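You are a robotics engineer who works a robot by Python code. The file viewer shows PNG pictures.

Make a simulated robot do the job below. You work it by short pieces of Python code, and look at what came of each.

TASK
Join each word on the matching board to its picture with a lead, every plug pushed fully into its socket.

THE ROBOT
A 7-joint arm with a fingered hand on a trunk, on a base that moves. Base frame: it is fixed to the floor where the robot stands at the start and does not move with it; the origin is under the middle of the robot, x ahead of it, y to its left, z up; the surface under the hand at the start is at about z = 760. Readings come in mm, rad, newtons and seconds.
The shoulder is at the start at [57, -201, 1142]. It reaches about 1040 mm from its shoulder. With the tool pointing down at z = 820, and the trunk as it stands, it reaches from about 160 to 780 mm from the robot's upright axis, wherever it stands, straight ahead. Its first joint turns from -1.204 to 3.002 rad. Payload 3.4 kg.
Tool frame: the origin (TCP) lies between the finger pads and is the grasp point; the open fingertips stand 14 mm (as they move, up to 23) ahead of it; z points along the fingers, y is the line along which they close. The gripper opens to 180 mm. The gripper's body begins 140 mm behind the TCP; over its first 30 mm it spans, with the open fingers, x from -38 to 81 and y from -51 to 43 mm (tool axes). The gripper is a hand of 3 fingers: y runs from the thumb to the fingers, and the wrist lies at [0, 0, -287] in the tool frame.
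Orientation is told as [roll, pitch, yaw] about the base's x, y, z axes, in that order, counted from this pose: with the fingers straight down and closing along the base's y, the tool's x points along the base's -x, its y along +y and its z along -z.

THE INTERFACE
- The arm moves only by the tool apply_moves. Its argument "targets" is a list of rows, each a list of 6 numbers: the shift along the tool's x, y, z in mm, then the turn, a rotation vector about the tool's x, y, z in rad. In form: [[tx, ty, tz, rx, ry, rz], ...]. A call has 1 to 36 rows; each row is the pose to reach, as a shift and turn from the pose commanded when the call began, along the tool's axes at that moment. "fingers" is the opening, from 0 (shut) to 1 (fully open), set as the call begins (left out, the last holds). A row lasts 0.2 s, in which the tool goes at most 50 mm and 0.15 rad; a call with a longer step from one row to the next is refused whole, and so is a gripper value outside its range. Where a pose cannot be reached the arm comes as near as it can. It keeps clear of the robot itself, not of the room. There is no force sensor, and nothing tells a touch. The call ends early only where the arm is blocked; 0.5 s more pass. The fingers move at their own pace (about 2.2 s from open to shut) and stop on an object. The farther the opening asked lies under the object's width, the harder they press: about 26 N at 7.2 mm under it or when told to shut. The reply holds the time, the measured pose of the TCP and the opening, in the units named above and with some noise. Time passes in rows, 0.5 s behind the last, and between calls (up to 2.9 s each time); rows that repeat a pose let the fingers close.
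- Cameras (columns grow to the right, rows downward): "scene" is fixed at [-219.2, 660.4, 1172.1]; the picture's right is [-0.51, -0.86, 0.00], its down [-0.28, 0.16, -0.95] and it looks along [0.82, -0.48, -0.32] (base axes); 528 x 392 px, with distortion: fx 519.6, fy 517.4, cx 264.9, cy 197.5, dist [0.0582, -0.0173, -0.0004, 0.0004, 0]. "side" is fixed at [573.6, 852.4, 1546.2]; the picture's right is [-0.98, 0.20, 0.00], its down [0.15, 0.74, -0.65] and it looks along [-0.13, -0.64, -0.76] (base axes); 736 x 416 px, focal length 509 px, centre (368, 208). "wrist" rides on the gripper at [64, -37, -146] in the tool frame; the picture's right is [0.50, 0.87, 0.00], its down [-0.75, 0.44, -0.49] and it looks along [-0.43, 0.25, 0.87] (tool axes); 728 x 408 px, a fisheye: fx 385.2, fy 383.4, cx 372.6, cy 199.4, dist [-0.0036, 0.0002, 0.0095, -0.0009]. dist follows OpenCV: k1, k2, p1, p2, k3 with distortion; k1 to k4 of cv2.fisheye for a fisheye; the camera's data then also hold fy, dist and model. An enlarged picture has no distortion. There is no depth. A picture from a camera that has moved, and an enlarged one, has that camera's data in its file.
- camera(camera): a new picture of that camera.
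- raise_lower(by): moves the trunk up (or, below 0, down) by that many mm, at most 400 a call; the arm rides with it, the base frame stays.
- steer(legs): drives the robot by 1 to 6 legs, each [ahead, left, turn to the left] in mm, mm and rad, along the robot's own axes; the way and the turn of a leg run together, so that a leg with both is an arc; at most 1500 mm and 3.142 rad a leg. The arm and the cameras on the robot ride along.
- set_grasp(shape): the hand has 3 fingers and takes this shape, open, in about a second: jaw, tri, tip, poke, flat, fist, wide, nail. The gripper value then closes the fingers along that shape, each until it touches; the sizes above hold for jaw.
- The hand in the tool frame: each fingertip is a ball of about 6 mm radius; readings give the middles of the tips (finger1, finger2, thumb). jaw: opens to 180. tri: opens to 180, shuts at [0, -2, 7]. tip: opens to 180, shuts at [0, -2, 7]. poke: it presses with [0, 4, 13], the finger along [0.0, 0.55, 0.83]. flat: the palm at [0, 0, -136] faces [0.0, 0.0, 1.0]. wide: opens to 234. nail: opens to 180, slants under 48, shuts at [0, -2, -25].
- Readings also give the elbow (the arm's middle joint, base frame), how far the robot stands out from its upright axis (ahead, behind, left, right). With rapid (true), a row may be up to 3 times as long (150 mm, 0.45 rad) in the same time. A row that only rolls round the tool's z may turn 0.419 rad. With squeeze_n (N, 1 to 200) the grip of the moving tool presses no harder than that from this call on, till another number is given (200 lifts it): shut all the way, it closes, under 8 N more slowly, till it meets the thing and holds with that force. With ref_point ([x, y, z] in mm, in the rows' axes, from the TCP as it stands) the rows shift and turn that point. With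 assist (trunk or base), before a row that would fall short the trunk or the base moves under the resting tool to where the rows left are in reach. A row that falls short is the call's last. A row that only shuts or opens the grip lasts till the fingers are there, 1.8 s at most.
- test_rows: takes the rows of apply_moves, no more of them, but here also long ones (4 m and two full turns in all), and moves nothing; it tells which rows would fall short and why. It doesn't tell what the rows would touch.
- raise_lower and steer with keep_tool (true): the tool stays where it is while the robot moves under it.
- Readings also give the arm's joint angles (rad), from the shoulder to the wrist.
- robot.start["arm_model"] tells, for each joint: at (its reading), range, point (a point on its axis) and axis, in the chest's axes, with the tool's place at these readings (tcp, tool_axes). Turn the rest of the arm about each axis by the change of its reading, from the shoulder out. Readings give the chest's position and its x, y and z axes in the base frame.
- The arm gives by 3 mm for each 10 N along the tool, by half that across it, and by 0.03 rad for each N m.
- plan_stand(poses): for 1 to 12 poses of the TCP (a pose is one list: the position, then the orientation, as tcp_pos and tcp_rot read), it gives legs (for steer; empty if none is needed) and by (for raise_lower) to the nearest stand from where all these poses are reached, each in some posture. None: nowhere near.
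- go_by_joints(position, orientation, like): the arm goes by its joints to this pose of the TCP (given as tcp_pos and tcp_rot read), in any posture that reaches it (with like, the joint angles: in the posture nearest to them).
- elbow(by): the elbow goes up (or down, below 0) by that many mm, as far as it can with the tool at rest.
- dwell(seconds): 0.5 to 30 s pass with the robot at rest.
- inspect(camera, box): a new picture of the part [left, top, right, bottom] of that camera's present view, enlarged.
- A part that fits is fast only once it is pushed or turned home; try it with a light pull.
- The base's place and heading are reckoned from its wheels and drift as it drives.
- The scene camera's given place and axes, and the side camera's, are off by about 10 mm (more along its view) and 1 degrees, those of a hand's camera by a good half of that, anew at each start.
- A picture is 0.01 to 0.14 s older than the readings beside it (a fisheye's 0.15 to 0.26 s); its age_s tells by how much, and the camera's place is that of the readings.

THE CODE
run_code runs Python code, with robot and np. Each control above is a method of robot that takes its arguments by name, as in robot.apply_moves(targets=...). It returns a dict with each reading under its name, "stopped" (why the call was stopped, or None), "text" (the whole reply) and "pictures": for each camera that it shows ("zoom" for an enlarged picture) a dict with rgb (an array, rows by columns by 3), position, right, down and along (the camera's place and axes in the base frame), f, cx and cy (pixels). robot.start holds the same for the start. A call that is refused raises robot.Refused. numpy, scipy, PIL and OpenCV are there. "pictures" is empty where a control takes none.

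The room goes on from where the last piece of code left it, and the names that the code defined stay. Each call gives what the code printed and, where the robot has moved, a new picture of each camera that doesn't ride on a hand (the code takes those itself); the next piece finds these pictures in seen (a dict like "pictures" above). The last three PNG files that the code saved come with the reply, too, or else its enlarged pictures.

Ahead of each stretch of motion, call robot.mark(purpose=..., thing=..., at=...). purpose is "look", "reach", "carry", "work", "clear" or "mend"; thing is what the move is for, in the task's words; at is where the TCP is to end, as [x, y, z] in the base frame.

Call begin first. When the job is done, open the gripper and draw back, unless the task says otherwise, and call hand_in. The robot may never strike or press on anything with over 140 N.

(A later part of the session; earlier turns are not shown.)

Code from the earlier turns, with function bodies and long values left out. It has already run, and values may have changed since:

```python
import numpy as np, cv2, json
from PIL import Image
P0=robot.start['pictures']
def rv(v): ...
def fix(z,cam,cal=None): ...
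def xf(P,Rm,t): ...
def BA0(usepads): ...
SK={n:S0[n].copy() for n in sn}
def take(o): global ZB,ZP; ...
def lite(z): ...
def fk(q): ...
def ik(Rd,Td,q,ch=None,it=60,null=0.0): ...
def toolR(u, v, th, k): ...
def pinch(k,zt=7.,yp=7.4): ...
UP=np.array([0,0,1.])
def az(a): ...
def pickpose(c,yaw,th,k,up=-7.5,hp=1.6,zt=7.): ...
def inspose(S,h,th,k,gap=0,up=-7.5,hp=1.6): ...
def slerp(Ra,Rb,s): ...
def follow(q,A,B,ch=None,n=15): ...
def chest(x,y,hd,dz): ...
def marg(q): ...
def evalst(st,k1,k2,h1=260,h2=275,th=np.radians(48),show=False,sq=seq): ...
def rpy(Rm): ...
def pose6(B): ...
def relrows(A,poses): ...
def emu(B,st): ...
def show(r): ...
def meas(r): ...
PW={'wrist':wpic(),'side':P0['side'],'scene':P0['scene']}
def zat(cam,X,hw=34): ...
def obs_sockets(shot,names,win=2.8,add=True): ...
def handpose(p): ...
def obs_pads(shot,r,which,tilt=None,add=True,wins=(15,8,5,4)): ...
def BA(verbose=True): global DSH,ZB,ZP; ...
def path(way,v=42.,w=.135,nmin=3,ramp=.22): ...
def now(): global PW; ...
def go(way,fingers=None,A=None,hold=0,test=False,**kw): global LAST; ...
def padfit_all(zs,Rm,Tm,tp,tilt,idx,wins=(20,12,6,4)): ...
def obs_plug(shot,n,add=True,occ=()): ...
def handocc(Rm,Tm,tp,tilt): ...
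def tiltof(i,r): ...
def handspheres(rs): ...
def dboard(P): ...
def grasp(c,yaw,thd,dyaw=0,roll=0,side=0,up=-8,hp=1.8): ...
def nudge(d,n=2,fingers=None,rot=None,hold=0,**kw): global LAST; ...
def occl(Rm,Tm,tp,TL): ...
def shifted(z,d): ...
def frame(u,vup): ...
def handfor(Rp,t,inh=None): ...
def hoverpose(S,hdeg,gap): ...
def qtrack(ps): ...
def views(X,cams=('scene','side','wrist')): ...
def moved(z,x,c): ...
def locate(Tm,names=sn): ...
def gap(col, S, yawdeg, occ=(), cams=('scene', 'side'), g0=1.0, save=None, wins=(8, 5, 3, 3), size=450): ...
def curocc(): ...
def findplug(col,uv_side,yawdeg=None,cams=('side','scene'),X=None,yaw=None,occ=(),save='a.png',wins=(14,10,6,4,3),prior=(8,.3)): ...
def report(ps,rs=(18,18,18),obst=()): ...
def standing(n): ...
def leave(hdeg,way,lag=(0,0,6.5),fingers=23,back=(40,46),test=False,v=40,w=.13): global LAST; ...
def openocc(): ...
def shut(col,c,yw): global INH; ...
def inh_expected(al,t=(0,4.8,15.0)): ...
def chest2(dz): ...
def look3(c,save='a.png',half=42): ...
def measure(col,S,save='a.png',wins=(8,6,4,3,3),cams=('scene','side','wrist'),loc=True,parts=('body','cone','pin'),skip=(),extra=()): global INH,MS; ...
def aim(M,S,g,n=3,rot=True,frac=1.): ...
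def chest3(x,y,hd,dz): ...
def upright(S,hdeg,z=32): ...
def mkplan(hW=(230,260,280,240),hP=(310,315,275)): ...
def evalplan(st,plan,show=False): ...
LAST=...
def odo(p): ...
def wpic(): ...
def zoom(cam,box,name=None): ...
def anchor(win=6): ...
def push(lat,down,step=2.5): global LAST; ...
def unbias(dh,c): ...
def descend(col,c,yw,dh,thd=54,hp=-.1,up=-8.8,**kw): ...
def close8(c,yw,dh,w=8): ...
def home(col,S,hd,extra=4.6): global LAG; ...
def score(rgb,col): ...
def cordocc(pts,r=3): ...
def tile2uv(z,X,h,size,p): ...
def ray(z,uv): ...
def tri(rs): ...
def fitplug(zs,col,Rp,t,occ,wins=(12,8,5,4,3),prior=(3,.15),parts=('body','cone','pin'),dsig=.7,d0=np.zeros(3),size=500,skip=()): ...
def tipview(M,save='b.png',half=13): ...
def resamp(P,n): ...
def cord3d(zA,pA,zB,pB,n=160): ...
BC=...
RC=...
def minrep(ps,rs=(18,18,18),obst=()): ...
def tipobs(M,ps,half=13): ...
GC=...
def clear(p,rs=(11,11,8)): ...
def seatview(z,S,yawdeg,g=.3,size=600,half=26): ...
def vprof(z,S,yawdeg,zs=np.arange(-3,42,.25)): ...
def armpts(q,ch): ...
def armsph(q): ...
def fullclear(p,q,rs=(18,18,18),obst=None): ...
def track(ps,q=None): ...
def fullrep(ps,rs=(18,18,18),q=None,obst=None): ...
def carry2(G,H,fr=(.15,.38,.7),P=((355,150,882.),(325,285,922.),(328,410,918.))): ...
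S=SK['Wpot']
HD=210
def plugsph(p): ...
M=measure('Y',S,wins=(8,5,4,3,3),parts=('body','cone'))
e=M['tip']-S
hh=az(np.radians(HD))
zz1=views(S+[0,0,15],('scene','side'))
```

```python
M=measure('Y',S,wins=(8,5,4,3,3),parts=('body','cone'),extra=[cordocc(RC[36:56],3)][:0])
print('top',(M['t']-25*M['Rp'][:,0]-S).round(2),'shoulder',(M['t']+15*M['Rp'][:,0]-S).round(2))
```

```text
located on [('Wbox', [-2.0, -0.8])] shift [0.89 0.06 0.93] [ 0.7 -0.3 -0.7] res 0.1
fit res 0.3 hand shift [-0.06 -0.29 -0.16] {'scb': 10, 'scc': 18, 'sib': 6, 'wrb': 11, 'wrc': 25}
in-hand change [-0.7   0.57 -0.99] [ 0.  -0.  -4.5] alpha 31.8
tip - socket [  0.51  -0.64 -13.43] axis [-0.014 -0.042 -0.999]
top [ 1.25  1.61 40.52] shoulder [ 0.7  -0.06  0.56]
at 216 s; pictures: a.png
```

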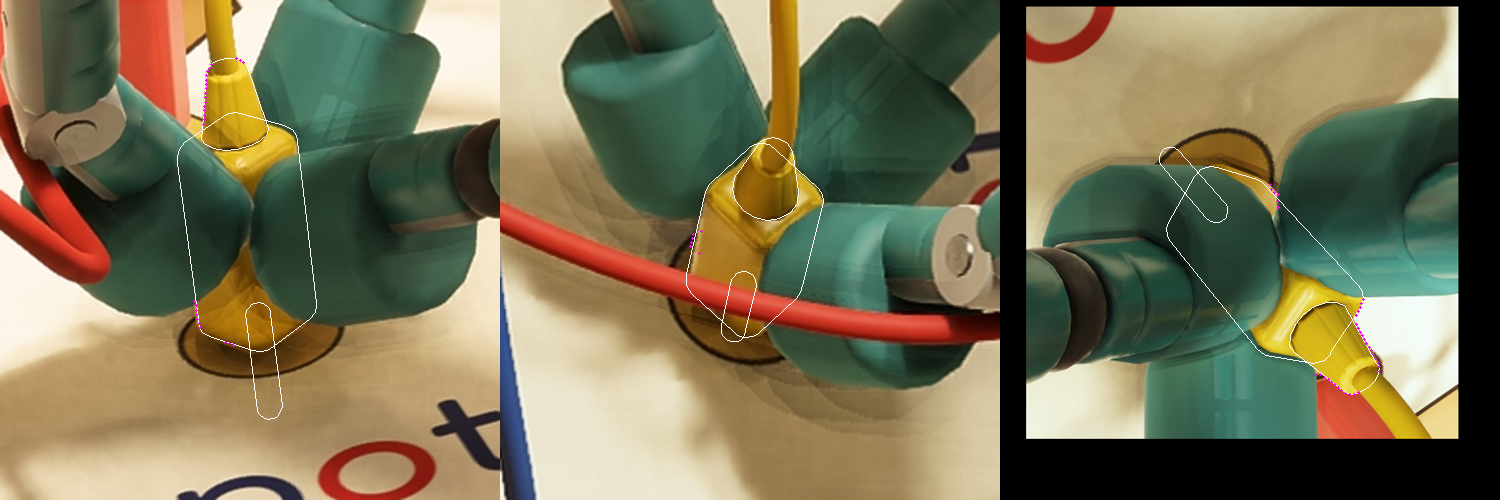

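```python
nudge([-.8,-1.3,-1.6],n=1)
zz2=views(S+[0,0,15],('scene','side')); Image.fromarray(np.hstack([seatview(z,S,HD) for _,z in zz2])).save('b.png')
M=measure('Y',S,wins=(8,5,4,3,3),parts=('body','cone'))
print('top',(M['t']-25*M['Rp'][:,0]-S).round(2),'shoulder',(M['t']+15*M['Rp'][:,0]-S).round(2))
```

```text
None 216.9 moved [-0.76 -0.1   0.88] [ 1.5 -3.1 -1.3] asked [-0.8 -1.3 -1.6] grip 13.4 [[9.5, 4.0, 6.1], [-8.7, 2.5, 5.9], [-0.2, -2.1, 3.2]]
located on [('Wbox', [-0.5, 0.9]), ('Psock', [-0.6, 0.8]), ('Pclock', [-1.4, 1.0])] shift [ 0.66 -0.72  0.12] [-3.1 -0.5  0.4] res 0.3
fit res 0.19 hand shift [-0.03  0.06 -0.06] {'scb': 8, 'scc': 18, 'sib': 16, 'wrb': 17, 'wrc': 26}
in-hand change [ 0.39 -0.14  0.08] [ 0.7 -2.5  7.1] alpha 32.7
tip - socket [ -1.39  -0.46 -13.38] axis [-0.038 -0.027 -0.999]
top [ 0.68  0.98 40.56] shoulder [-0.86 -0.09  0.6 ]
at 217 s; pictures: scene, side, b.png, a.png
```

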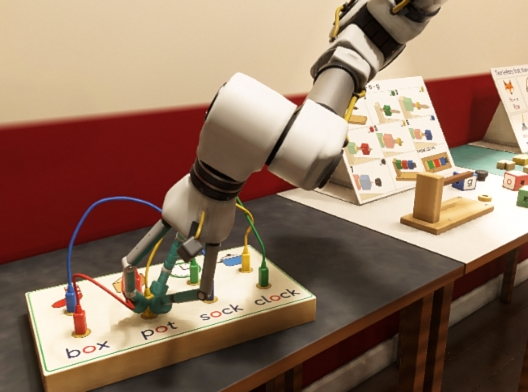

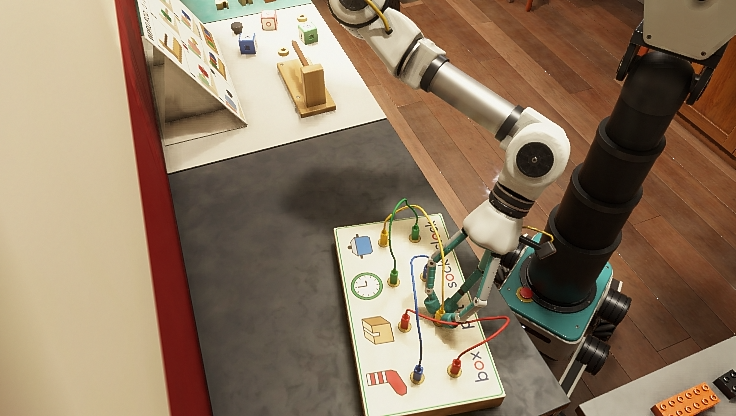

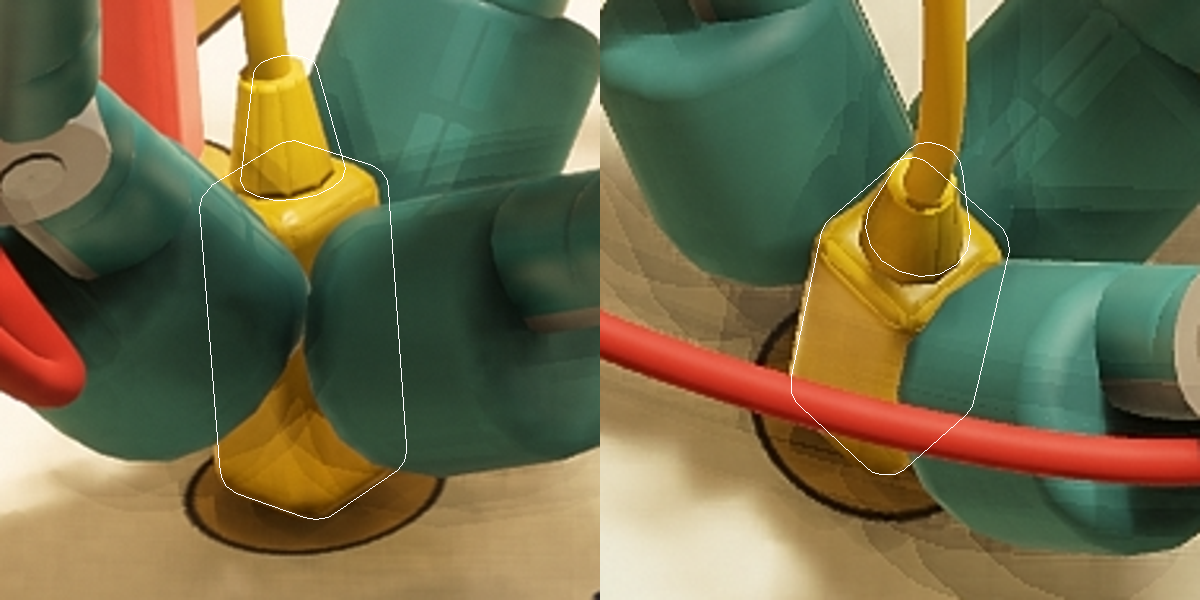

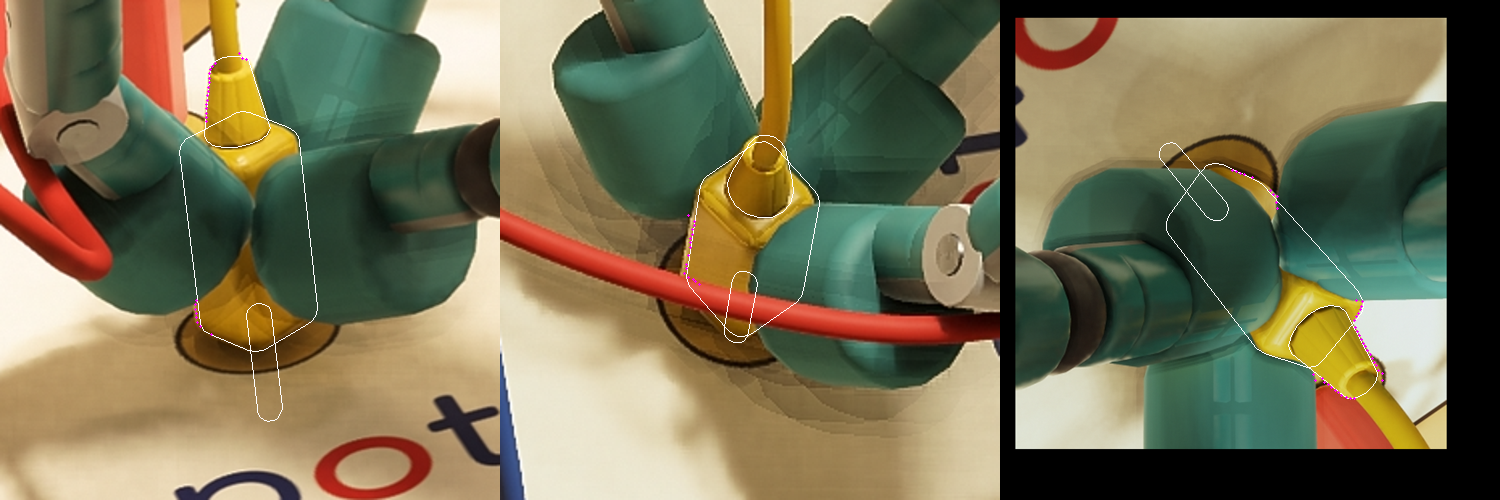

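```python
nudge([-.5,-1.0,-.9],n=1)
zz3=views(S+[0,0,15],('scene','side'))
Image.fromarray(np.hstack([seatview(zz[0][1],S,HD,size=500,half=24) for zz in (zz1,zz2,zz3)])).save('b.png')
M=measure('Y',S,wins=(5,4,3,3),parts=('body','cone'))
print('top',(M['t']-25*M['Rp'][:,0]-S).round(2),'shoulder',(M['t']+15*M['Rp'][:,0]-S).round(2))
```

```text
None 217.4 moved [-0.33 -0.32 -0.43] [ 1.3 -0.6  0.4] asked [-0.5 -1.  -0.9] grip 13.5 [[9.5, 4.0, 6.1], [-8.7, 2.5, 5.9], [-0.4, -2.4, 1.5]]
located on [('Wbox', [-0.4, 1.1]), ('Psock', [-0.4, 1.1]), ('Pclock', [-1.1, 1.2])] shift [ 0.5  -0.95  0.08] [-2.7 -0.2  0.1] res 0.2
fit res 0.25 hand shift [0.02 0.15 0.02] {'scb': 6, 'scc': 19, 'sib': 15, 'wrb': 15, 'wrc': 24}
in-hand change [ 0.02  0.36 -0.05] [-0.6  0.1  0.7] alpha 32.1
tip - socket [ -1.45  -0.38 -13.55] axis [-0.033 -0.014 -0.999]
top [ 0.35  0.38 40.42] shoulder [-0.98 -0.18  0.44]
at 217 s; pictures: scene, side, b.png, a.png
```

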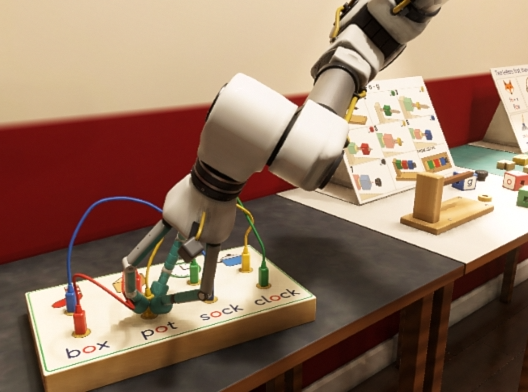

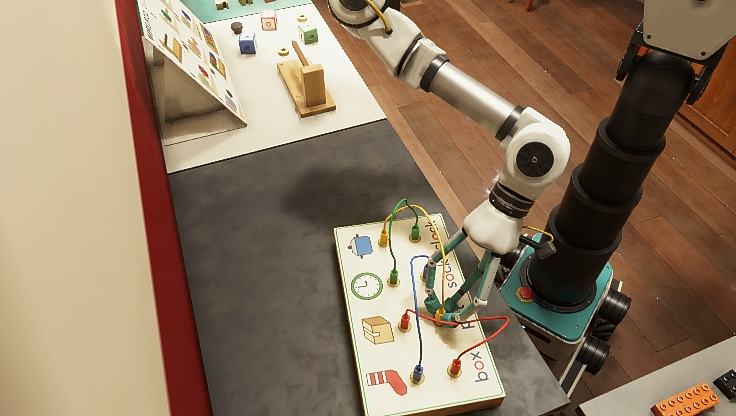

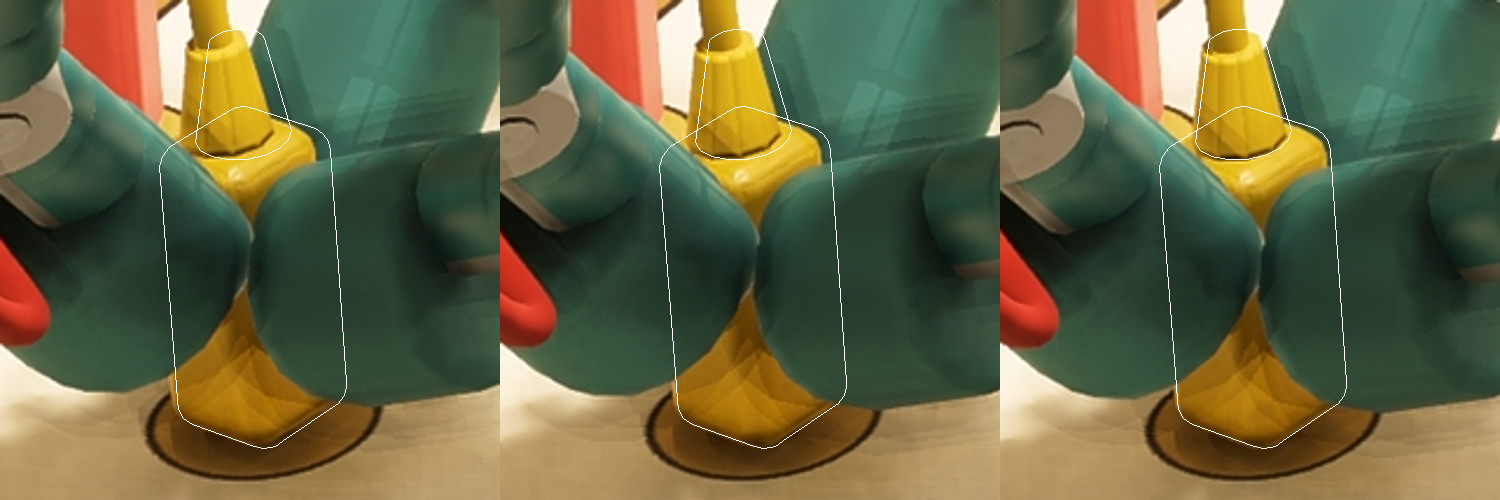

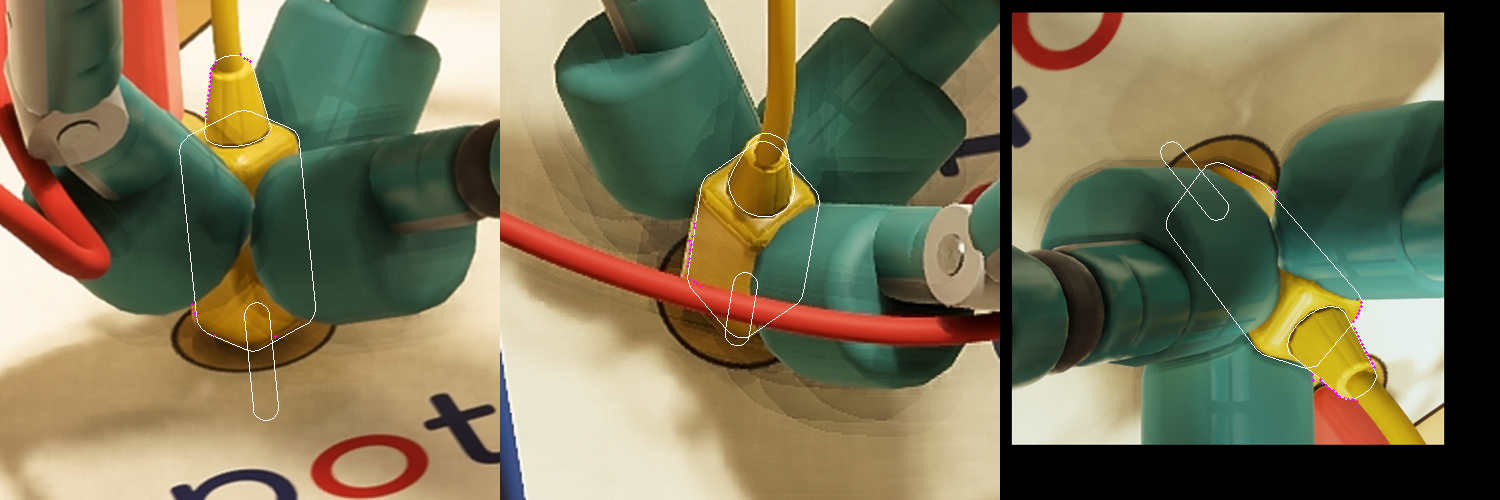

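```python
zA=fix(zoom('scene',[110,170,300,330],'a.png'),'scene'); zB=fix(zoom('side',[360,185,520,345],'b.png'),'side')
now(); zW=fix(PW['wrist'],'wrist'); Image.fromarray(zW['rgb']).save('c.png')
```

```text
at 217 s; pictures: a.png, b.png, c.png
```

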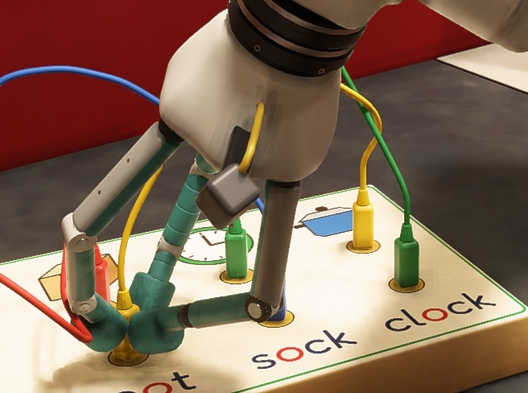

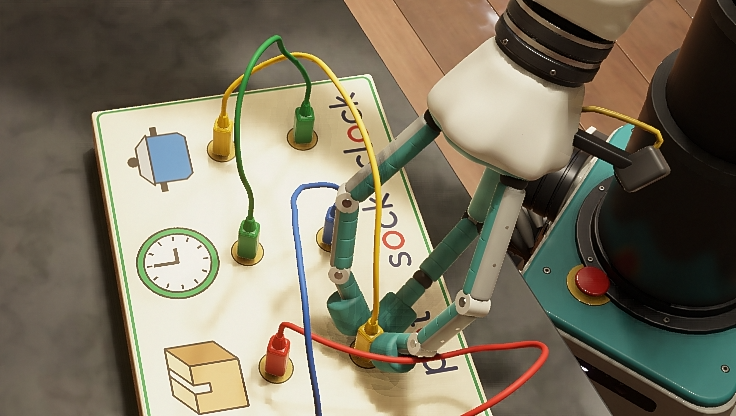

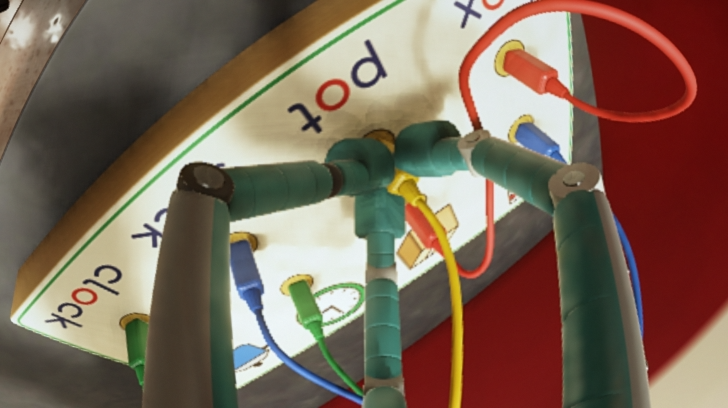

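```python
YC=cord3d(zA,[(123,287),(121,255),(130,220),(148,185),(166,163),(220,113),(290,85),(342,87),(368,105),(381,125),(374,143),(364,160),(363,187)],zB,[(375,320),(377,290),(378,240),(378,190),(370,148),(352,108),(328,73),(308,57),(285,57),(258,67),(235,82),(225,98),(224,115)])
print(YC[::4].round(0))
ch=(np.array(LAST['chest axes']).T,np.array(LAST['chest position']))
OB=[('blue',cordocc(BC,2)),('red',cordocc(resamp(RC,150),2)),('yellow',cordocc(resamp(YC,150),2)),('plugs',np.vstack([standing(n) for n in ('Wbox','Pbox','Wsock','Psock','Wclock','Pclock','Ppot')])),('Wpot',standing('Wpot')[:4])]
A=now(); print(A[1])
def cl(p,rs=(18,18,18)):
    Hs=xf(handspheres(rs),*p); d={nm:(np.linalg.norm(Hs[:,None,:3]-P[None,:,:3],axis=2)-Hs[:,3:]-P[None,:,3]).min() for nm,P in OB}; d['board']=dboard(Hs).min(); return d
print({k:round(v) for k,v in cl(A,(11,11,6)).items()})
for hd in (190,200,210,220):
    for el in (25,35,45,55):
        d=np.cos(np.radians(el))*az(np.radians(hd))+np.sin(np.radians(el))*UP
        D=[cl((A[0],A[1]+[0,0,2]+s*d)) for s in (0,5,10,20,30,45,60,80,100,130)]
        print(hd,el,{k:[int(round(x[k])) for x in D] for k in ('red','yellow','Wpot')},{k:int(min(x[k] for x in D)) for k in ('blue','plugs','board')})
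```

```text
len 302.0 cost 0.42
[[380. 481. 845.]
 [381. 479. 865.]
 [380. 472. 884.]
 [378. 461. 901.]
 [376. 447. 916.]
 [374. 431. 928.]
 [375. 412. 936.]
 [378. 392. 939.]
 [382. 372. 937.]
 [386. 352. 932.]
 [390. 335. 922.]
 [395. 321. 908.]
 [404. 311. 893.]
 [418. 306. 879.]
 [430. 306. 863.]]
[371.926 476.429 825.605]
{'blue': 8, 'red': -5, 'yellow': -1, 'plugs': 38, 'Wpot': -5, 'board': 10}
190 25 {'red': [-6, -5, -3, 0, 2, 6, 12, 25, 39, 62], 'yellow': [-3, -1, 0, 4, 6, 14, 27, 44, 60, 83], 'Wpot': [1, 0, 0, 6, 13, 27, 41, 60, 80, 110]} {'blue': 6, 'plugs': 35, 'board': 6}
190 35 {'red': [-6, -5, -3, 1, 5, 10, 16, 26, 38, 58], 'yellow': [-3, -2, -1, 1, 1, 9, 21, 35, 48, 71], 'Wpot': [1, 0, 1, 5, 13, 26, 40, 60, 80, 109]} {'blue': 6, 'plugs': 35, 'board': 6}
190 45 {'red': [-6, -5, -3, 2, 7, 13, 19, 28, 39, 58], 'yellow': [-3, -3, -3, -3, -4, 4, 13, 23, 35, 59], 'Wpot': [1, 0, 2, 5, 13, 26, 40, 60, 79, 109]} {'blue': 6, 'plugs': 35, 'board': 6}
190 55 {'red': [-6, -4, -2, 3, 8, 15, 23, 33, 45, 62], 'yellow': [-3, -4, -5, -6, -9, -2, 4, 11, 25, 49], 'Wpot': [1, 1, 2, 5, 13, 26, 40, 60, 80, 109]} {'blue': 6, 'plugs': 35, 'board': 6}
200 25 {'red': [-6, -5, -2, 2, 6, 12, 19, 33, 49, 74], 'yellow': [-3, -1, 1, 5, 7, 14, 25, 43, 58, 80], 'Wpot': [1, 0, 2, 8, 16, 29, 43, 63, 82, 112]} {'blue': 6, 'plugs': 35, 'board': 6}
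200 35 {'red': [-6, -5, -2, 4, 8, 15, 23, 35, 48, 70], 'yellow': [-3, -2, -1, 1, 2, 8, 20, 33, 46, 67], 'Wpot': [1, 1, 2, 8, 15, 28, 43, 62, 82, 111]} {'blue': 6, 'plugs': 35, 'board': 6}
200 45 {'red': [-6, -4, -2, 4, 10, 17, 25, 36, 49, 69], 'yellow': [-3, -3, -3, -2, -3, 3, 12, 22, 32, 54], 'Wpot': [1, 1, 3, 7, 15, 28, 42, 62, 81, 111]} {'blue': 6, 'plugs': 35, 'board': 6}
200 55 {'red': [-6, -4, -1, 5, 10, 19, 27, 39, 52, 72], 'yellow': [-3, -4, -4, -5, -8, -2, 3, 9, 21, 45], 'Wpot': [1, 1, 3, 7, 14, 28, 42, 61, 81, 111]} {'blue': 6, 'plugs': 35, 'board': 6}
210 25 {'red': [-6, -4, -1, 5, 9, 17, 26, 41, 57, 84], 'yellow': [-3, -1, 1, 5, 8, 13, 23, 39, 54, 75], 'Wpot': [1, 1, 3, 10, 18, 32, 46, 65, 85, 115]} {'blue': 6, 'plugs': 34, 'board': 6}
210 35 {'red': [-6, -4, -1, 6, 12, 20, 29, 43, 58, 82], 'yellow': [-3, -2, -1, 2, 2, 7, 17, 30, 42, 61], 'Wpot': [1, 1, 3, 10, 17, 31, 45, 64, 84, 114]} {'blue': 6, 'plugs': 35, 'board': 6}
210 45 {'red': [-6, -4, -1, 6, 13, 22, 31, 44, 58, 80], 'yellow': [-3, -3, -2, -2, -3, 1, 10, 20, 28, 48], 'Wpot': [1, 2, 4, 9, 17, 30, 44, 64, 83, 113]} {'blue': 6, 'plugs': 35, 'board': 6}
210 55 {'red': [-6, -4, -1, 6, 13, 22, 32, 45, 59, 81], 'yellow': [-3, -4, -4, -5, -7, -3, 1, 7, 16, 39], 'Wpot': [1, 2, 4, 8, 16, 29, 44, 63, 83, 112]} {'blue': 6, 'plugs': 35, 'board': 6}
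220 25 {'red': [-6, -4, 0, 7, 13, 22, 33, 48, 65, 92], 'yellow': [-3, -2, 1, 4, 7, 11, 19, 33, 48, 67], 'Wpot': [1, 2, 3, 9, 16, 29, 44, 63, 83, 112]} {'blue': 6, 'plugs': 29, 'board': 6}
220 35 {'red': [-6, -4, 0, 8, 15, 24, 35, 50, 67, 92], 'yellow': [-3, -2, 0, 1, 3, 4, 13, 26, 37, 53], 'Wpot': [1, 2, 3, 8, 16, 29, 43, 62, 82, 112]} {'blue': 6, 'plugs': 35, 'board': 6}
220 45 {'red': [-6, -4, 0, 8, 15, 26, 37, 51, 66, 90], 'yellow': [-3, -3, -2, -2, -2, -1, 7, 15, 23, 41], 'Wpot': [1, 2, 4, 8, 15, 28, 42, 62, 81, 111]} {'blue': 6, 'plugs': 35, 'board': 6}
220 55 {'red': [-6, -4, 0, 7, 15, 26, 36, 51, 65, 89], 'yellow': [-3, -4, -4, -4, -6, -5, -1, 4, 11, 32], 'Wpot': [1, 2, 4, 8, 15, 28, 42, 62, 81, 111]} {'blue': 6, 'plugs': 35, 'board': 6}
at 217 s; pictures: none, as the robot has not moved
```

```python
hd=205; hh=az(np.radians(hd)); ax=np.cross(UP,hh)
def tilt(deg): return rv(-ax*np.radians(deg))@A[0]
print(tilt(25)[:,2].round(2),A[0][:,2].round(2))
way=[(tilt(8),A[1]+88*hh+[0,0,52]),(tilt(22),A[1]+125*hh+[0,0,105]),(tilt(30),A[1]+140*hh+[0,0,165])]
ps=leave(hd,way,lag=(.8,1.5,6.),back=(48,26),test=True); OB.append(('green',cordocc(GC,2))); fullrep(ps); print(np.array([p[1] for p in ps]).round(0))
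q=track(ps)[-1][0]; sp=np.vstack([armsph(q),xf(handspheres((50,)*3),*ps[-1])]); print('from trunk axis',(np.hypot(sp[:,0]+67,sp[:,1]-233)-sp[:,3]).min())
print({k:round(v) for k,v in cl(ps[-1],(50,50,50)).items()})
```

```text
[ 0.06  0.08 -1.  ] [ 0.43  0.26 -0.86]
NOT MOVED 11 every row is in reach
fingertips at the last pose, as now bent (base frame): [[245.0, 428.0, 985.0], [254.0, 410.0, 985.0], [245.0, 416.0, 989.0]]
blue [5, 7, 11, 20, 37, 60, 82, 107, 132, 149, 154]
red [-7, -6, -2, 8, 27, 50, 72, 97, 122, 138, 143]
yellow [-1, -2, 1, 8, 26, 45, 58, 72, 90, 103, 108]
plugs [34, 36, 41, 36, 47, 70, 92, 119, 147, 165, 170]
Wpot [0, 0, 1, 18, 50, 83, 110, 140, 169, 187, 193]
green [47, 49, 54, 66, 88, 100, 106, 116, 131, 139, 141]
board [4, 6, 9, 19, 36, 65, 90, 121, 155, 176, 183]
table [44, 46, 49, 59, 76, 97, 121, 152, 187, 209, 216]
marg [0.4, 0.39, 0.37, 0.32, 0.23, 0.14, 0.08, 0.04, 0.02, 0.01, 0.02] err 0.0 q end [ 1.15  0.76 -1.39  2.5   1.27 -1.7   1.92]
[[372. 476. 826.]
 [371. 476. 828.]
 [364. 473. 831.]
 [346. 464. 841.]
 [318. 451. 858.]
 [293. 439. 877.]
 [275. 431. 899.]
 [259. 424. 928.]
 [250. 419. 962.]
 [246. 418. 983.]
 [245. 417. 991.]]
from trunk axis 257.78842825740037
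{'blue': 134, 'red': 125, 'yellow': 91, 'plugs': 153, 'Wpot': 184, 'green': 124, 'board': 177}
at 217 s; pictures: scene, side
```

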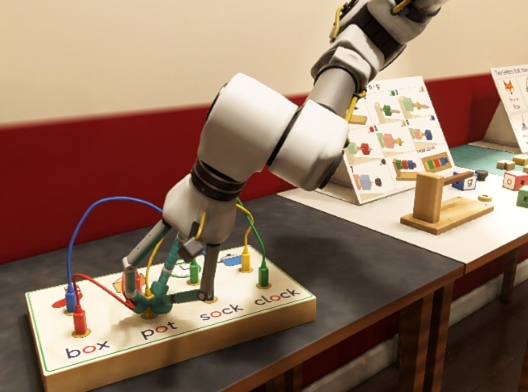

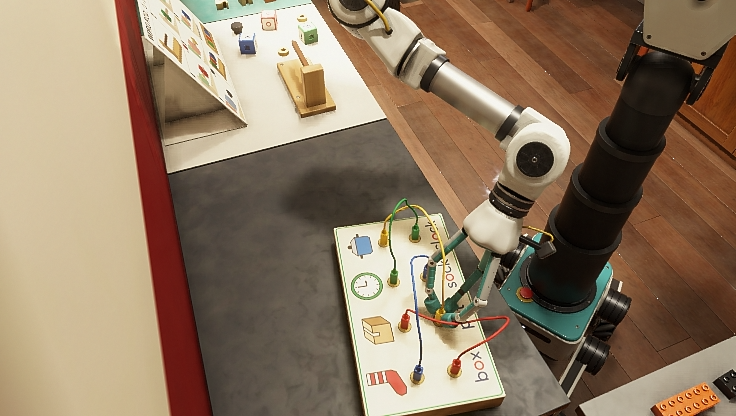

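```python
W1=(tilt(13),A[1]+100*hh+[0,0,64]); W2=(tilt(28),A[1]+128*hh+[0,0,112]); W3=(tilt(39),A[1]+140*hh+[0,0,165])
robot.mark(purpose='clear',thing='yellow lead plug in the socket of the word pot',at=[float(v) for v in W3[1]])
ps=leave(hd,[W1],lag=(.8,1.5,6.),back=(48,26),v=26)
if LAST['stopped'] is None:
    p2=path([now(),W2,W3]); fullrep(p2,rs=(45,45,45))
    ps=go([W2,W3],fingers=90)
```

```text
{'stopped': None, 'time': 219.7, 'tcp_pos': [282.6, 431.5, 891.7], 'tcp_rot': [0.288, 0.022, -1.052], 'grip_width': 23.2, 'fingertips': [[16.3, 8.6, 7.6], [-15.9, 9.7, 8.3], [0.7, -18.4, 6.4]], 'joint angles': [0.991, 0.735, -1.707, 2.426, 0.611, -1.653, 1.941], 'elbow': [432.2, 97.1, 1171.5], 'robot x, y, heading': [-67.4, 233.5, 0.74], 'chest position': [-60.7, 229.4, 1343.6]}
rows 9 off aim [ 0.89 -1.36 -0.14] [-4.4  8.6 -2.3]
blue [61, 73, 93, 114, 130, 135]
red [50, 61, 81, 103, 120, 126]
yellow [42, 48, 59, 75, 89, 93]
plugs [66, 79, 102, 127, 146, 152]
Wpot [99, 112, 134, 159, 177, 183]
green [92, 96, 103, 113, 119, 122]
board [84, 95, 118, 145, 166, 174]
table [108, 124, 154, 184, 204, 211]
marg [0.1, 0.08, 0.07, 0.09, 0.11, 0.12] err 0.0 q end [ 1.22  0.78 -1.4   2.39  1.47 -1.6   1.82]
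{'stopped': None, 'time': 222.2, 'tcp_pos': [246.5, 418.2, 990.3], 'tcp_rot': [-0.149, 0.054, -1.067], 'grip_width': 89.4, 'fingertips': [[45.3, 25.4, 7.7], [-44.1, 24.6, 6.8], [0.3, -51.3, 6.9]], 'joint angles': [1.182, 0.773, -1.363, 2.405, 1.459, -1.639, 1.833], 'elbow': [455.8, 101.2, 1235.6], 'robot x, y, heading': [-67.4, 233.5, 0.74], 'chest position': [-59.0, 230.5, 1343.9]}
rows 6 off aim [-0.1   2.92 -0.85] [-1.9 -3.3  0.8]
at 222 s; pictures: scene, side
```

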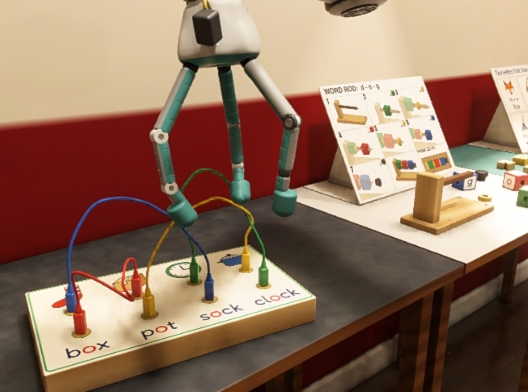

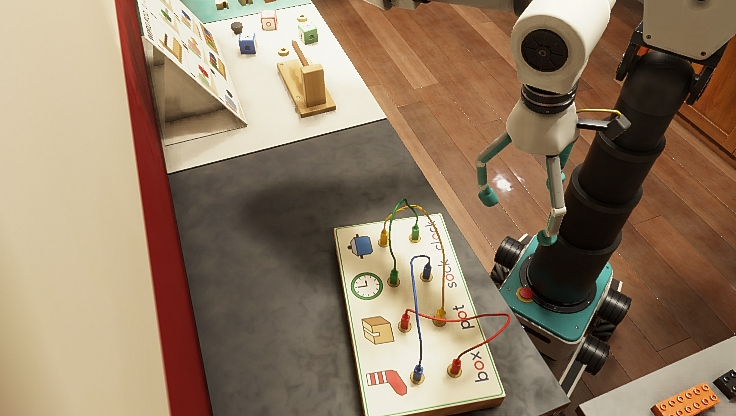

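```python
fin={'Wbox':('R',None),'Pbox':('R',None),'Wsock':('B',255),'Psock':('B',328),'Wclock':('G',260),'Pclock':('G',338),'Wpot':('Y',210),'Ppot':('Y',332)}
top=[];bot=[]
for n,(col,y) in fin.items():
    print(n,end=' ')
    if y is None:
        import io,contextlib
        best=None
        for y0 in (0,22,45,67):
            b=io.StringIO()
            with contextlib.redirect_stdout(b): gap(col,SK[n],y0,g0=.4,wins=(8,5,3,3))
            tx=b.getvalue(); r=float(tx.split('res')[1].split()[0]); yy=float(tx.split('yaw')[1].split()[0])
            if best is None or r<best[0]: best=(r,yy)
        y=best[1]
    gap(col,SK[n],y,g0=.4,wins=(5,4,3,3))
    zz=views(SK[n]+[0,0,15],('scene','side'))
    top.append(seatview(zz[0][1],SK[n],y,size=380,half=25)); bot.append(seatview(zz[1][1],SK[n],y,size=380,half=25))
Image.fromarray(np.vstack([np.hstack(top[:4]),np.hstack(top[4:])])).save('a.png')
Image.fromarray(np.vstack([np.hstack(bot[:4]),np.hstack(bot[4:])])).save('b.png')
z=zoom('side',[320,190,530,416]); s0=Image.fromarray(P0['side']['rgb']); s1=Image.fromarray(robot.camera(camera='side')['pictures']['side']['rgb'])
Image.fromarray(np.vstack([np.hstack([np.array(s0),np.array(s1)]),np.hstack([z['rgb'],np.zeros_like(z['rgb'])])])).save('c.png')
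```

```text
Wbox gap 0.44 yaw 65.0 lean [-0.4  0.1] [-0.05  0.09] res 0.46 {'scb': 159, 'scc': 37, 'sib': 130, 'sic': 7}
Pbox gap 0.12 yaw -26.0 lean [-0.6 -1.2] [ 0.52 -0.24] res 0.31 {'scb': 142, 'scc': 35, 'sib': 132, 'sic': 11}
Wsock gap 0.39 yaw 245.0 lean [-0.1 -0.7] [0.33 0.13] res 0.37 {'scb': 156, 'scc': 36, 'sib': 136, 'sic': 15}
Psock gap 0.33 yaw 328.0 lean [-0.3  0. ] [-0.01  0.01] res 0.36 {'scb': 83, 'scc': 36, 'sib': 129, 'sic': 5}
Wclock gap 0.33 yaw 256.0 lean [0.3 0.6] [-0.21  0.21] res 0.34 {'scb': 155, 'scc': 36, 'sib': 139, 'sic': 18}
Pclock gap 0.4 yaw 338.0 lean [-0.1 -0.4] [0.22 0.25] res 0.33 {'scb': 149, 'scc': 34, 'sib': 135, 'sic': 14}
Wpot gap -0.14 yaw 220.0 lean [-0.1  0.3] [0.06 0.12] res 0.43 {'scb': 109, 'scc': 39, 'sib': 68, 'sic': 9}
Ppot gap 0.07 yaw 336.0 lean [-0.4 -0.3] [0.04 0.05] res 0.42 {'scb': 120, 'scc': 36, 'sib': 88, 'sic': 16}
at 222 s; pictures: a.png, b.png, c.png
```

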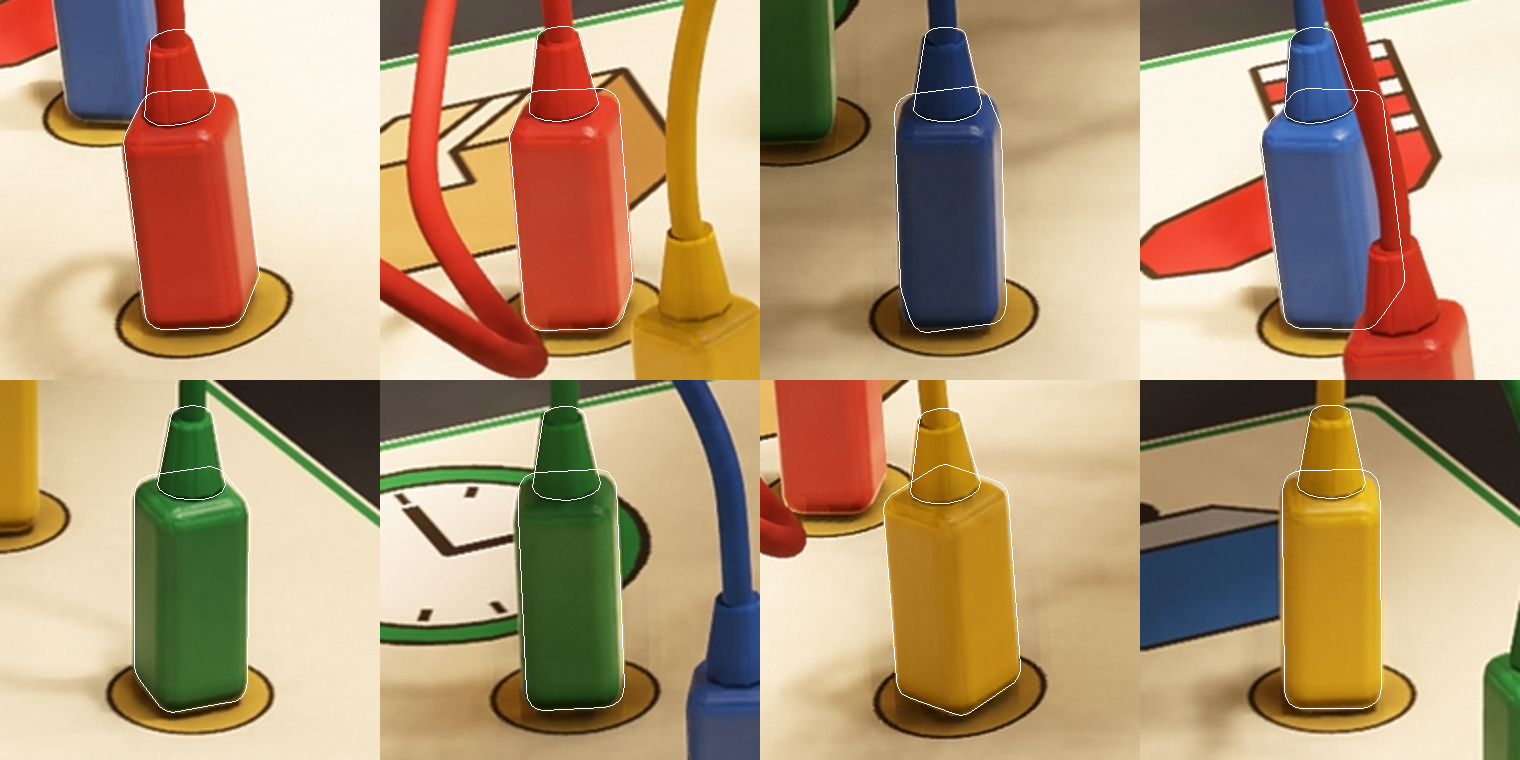

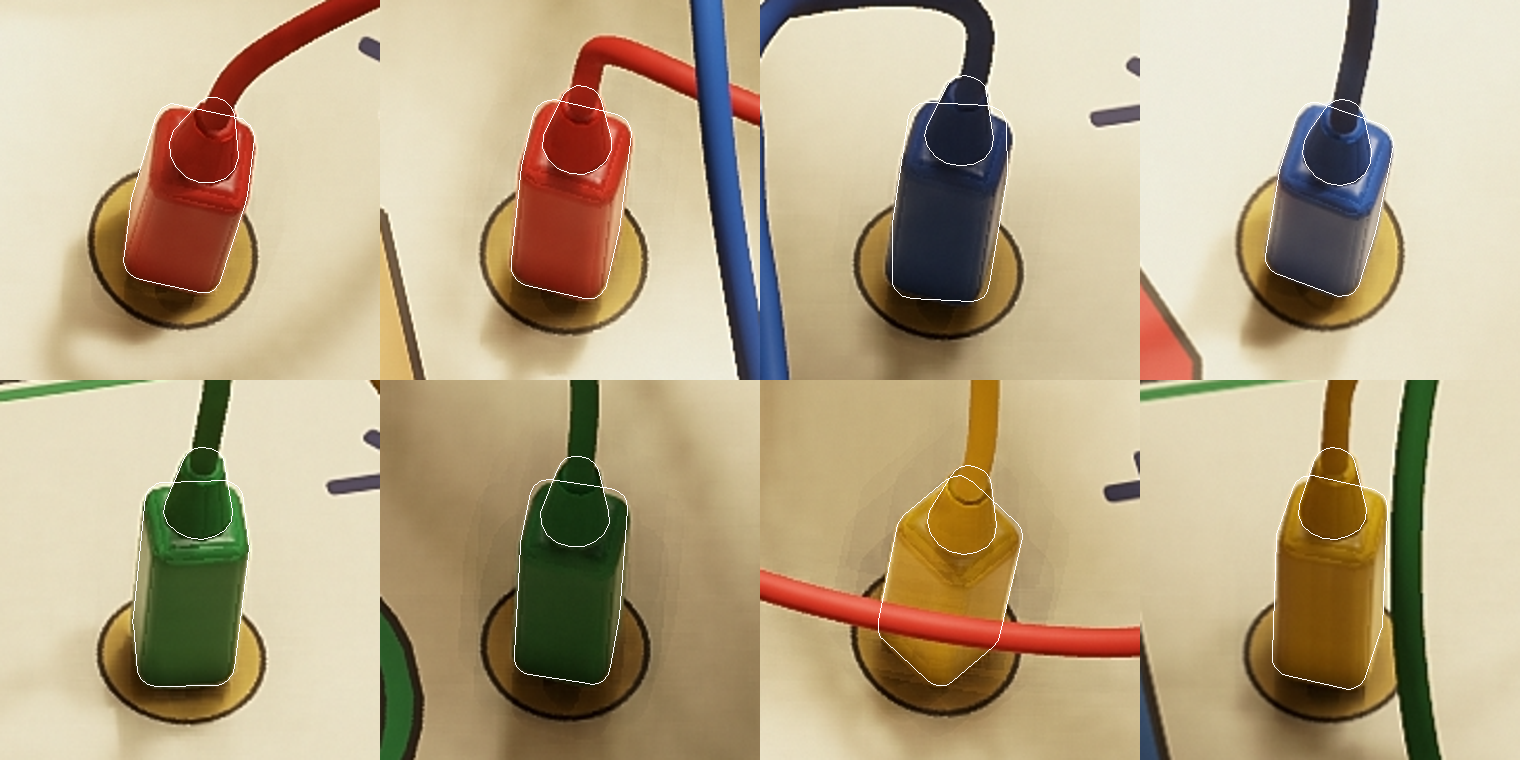

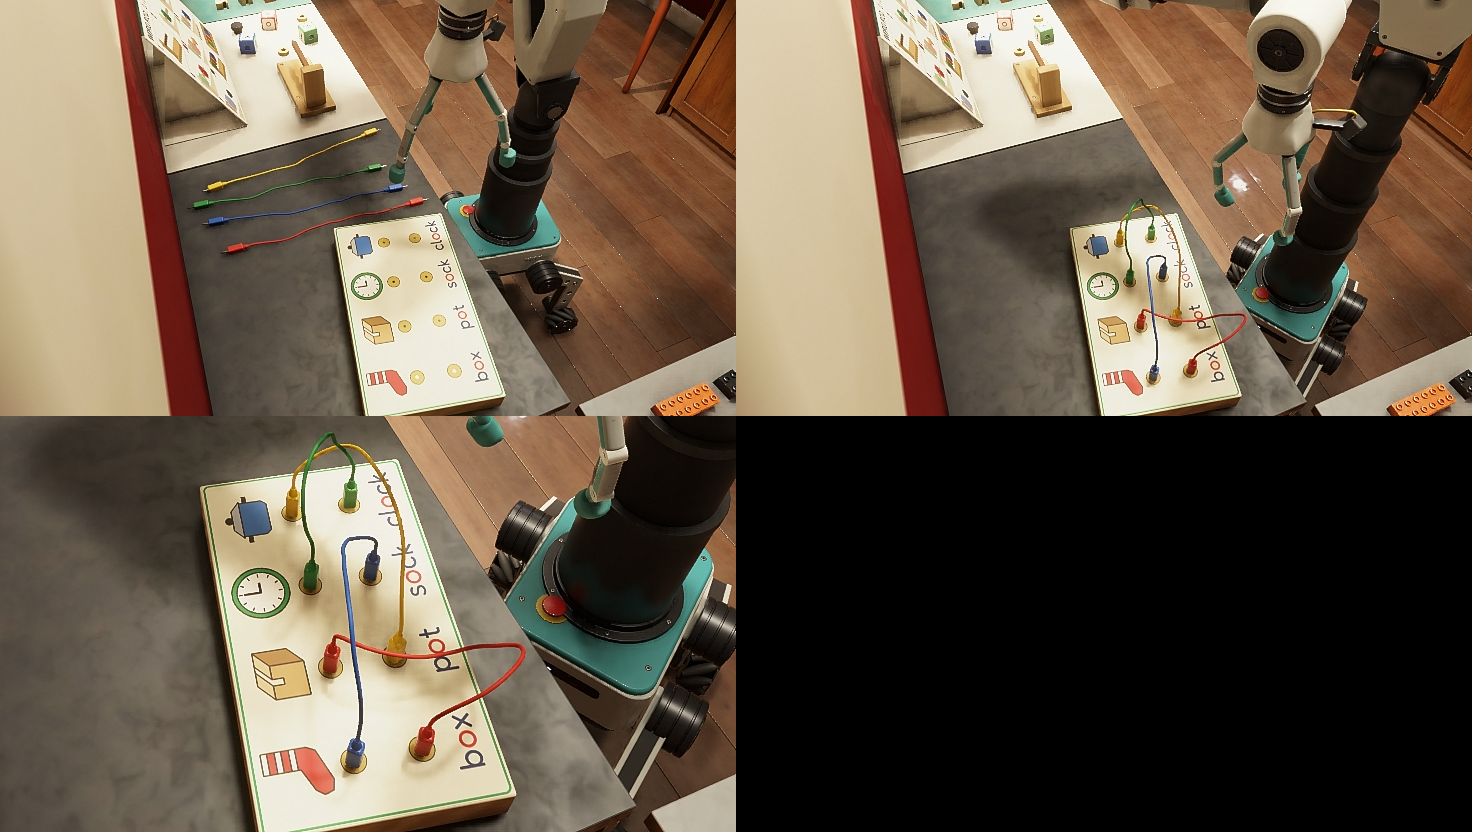

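Request:
hand_in()

```text
Handed in.
```

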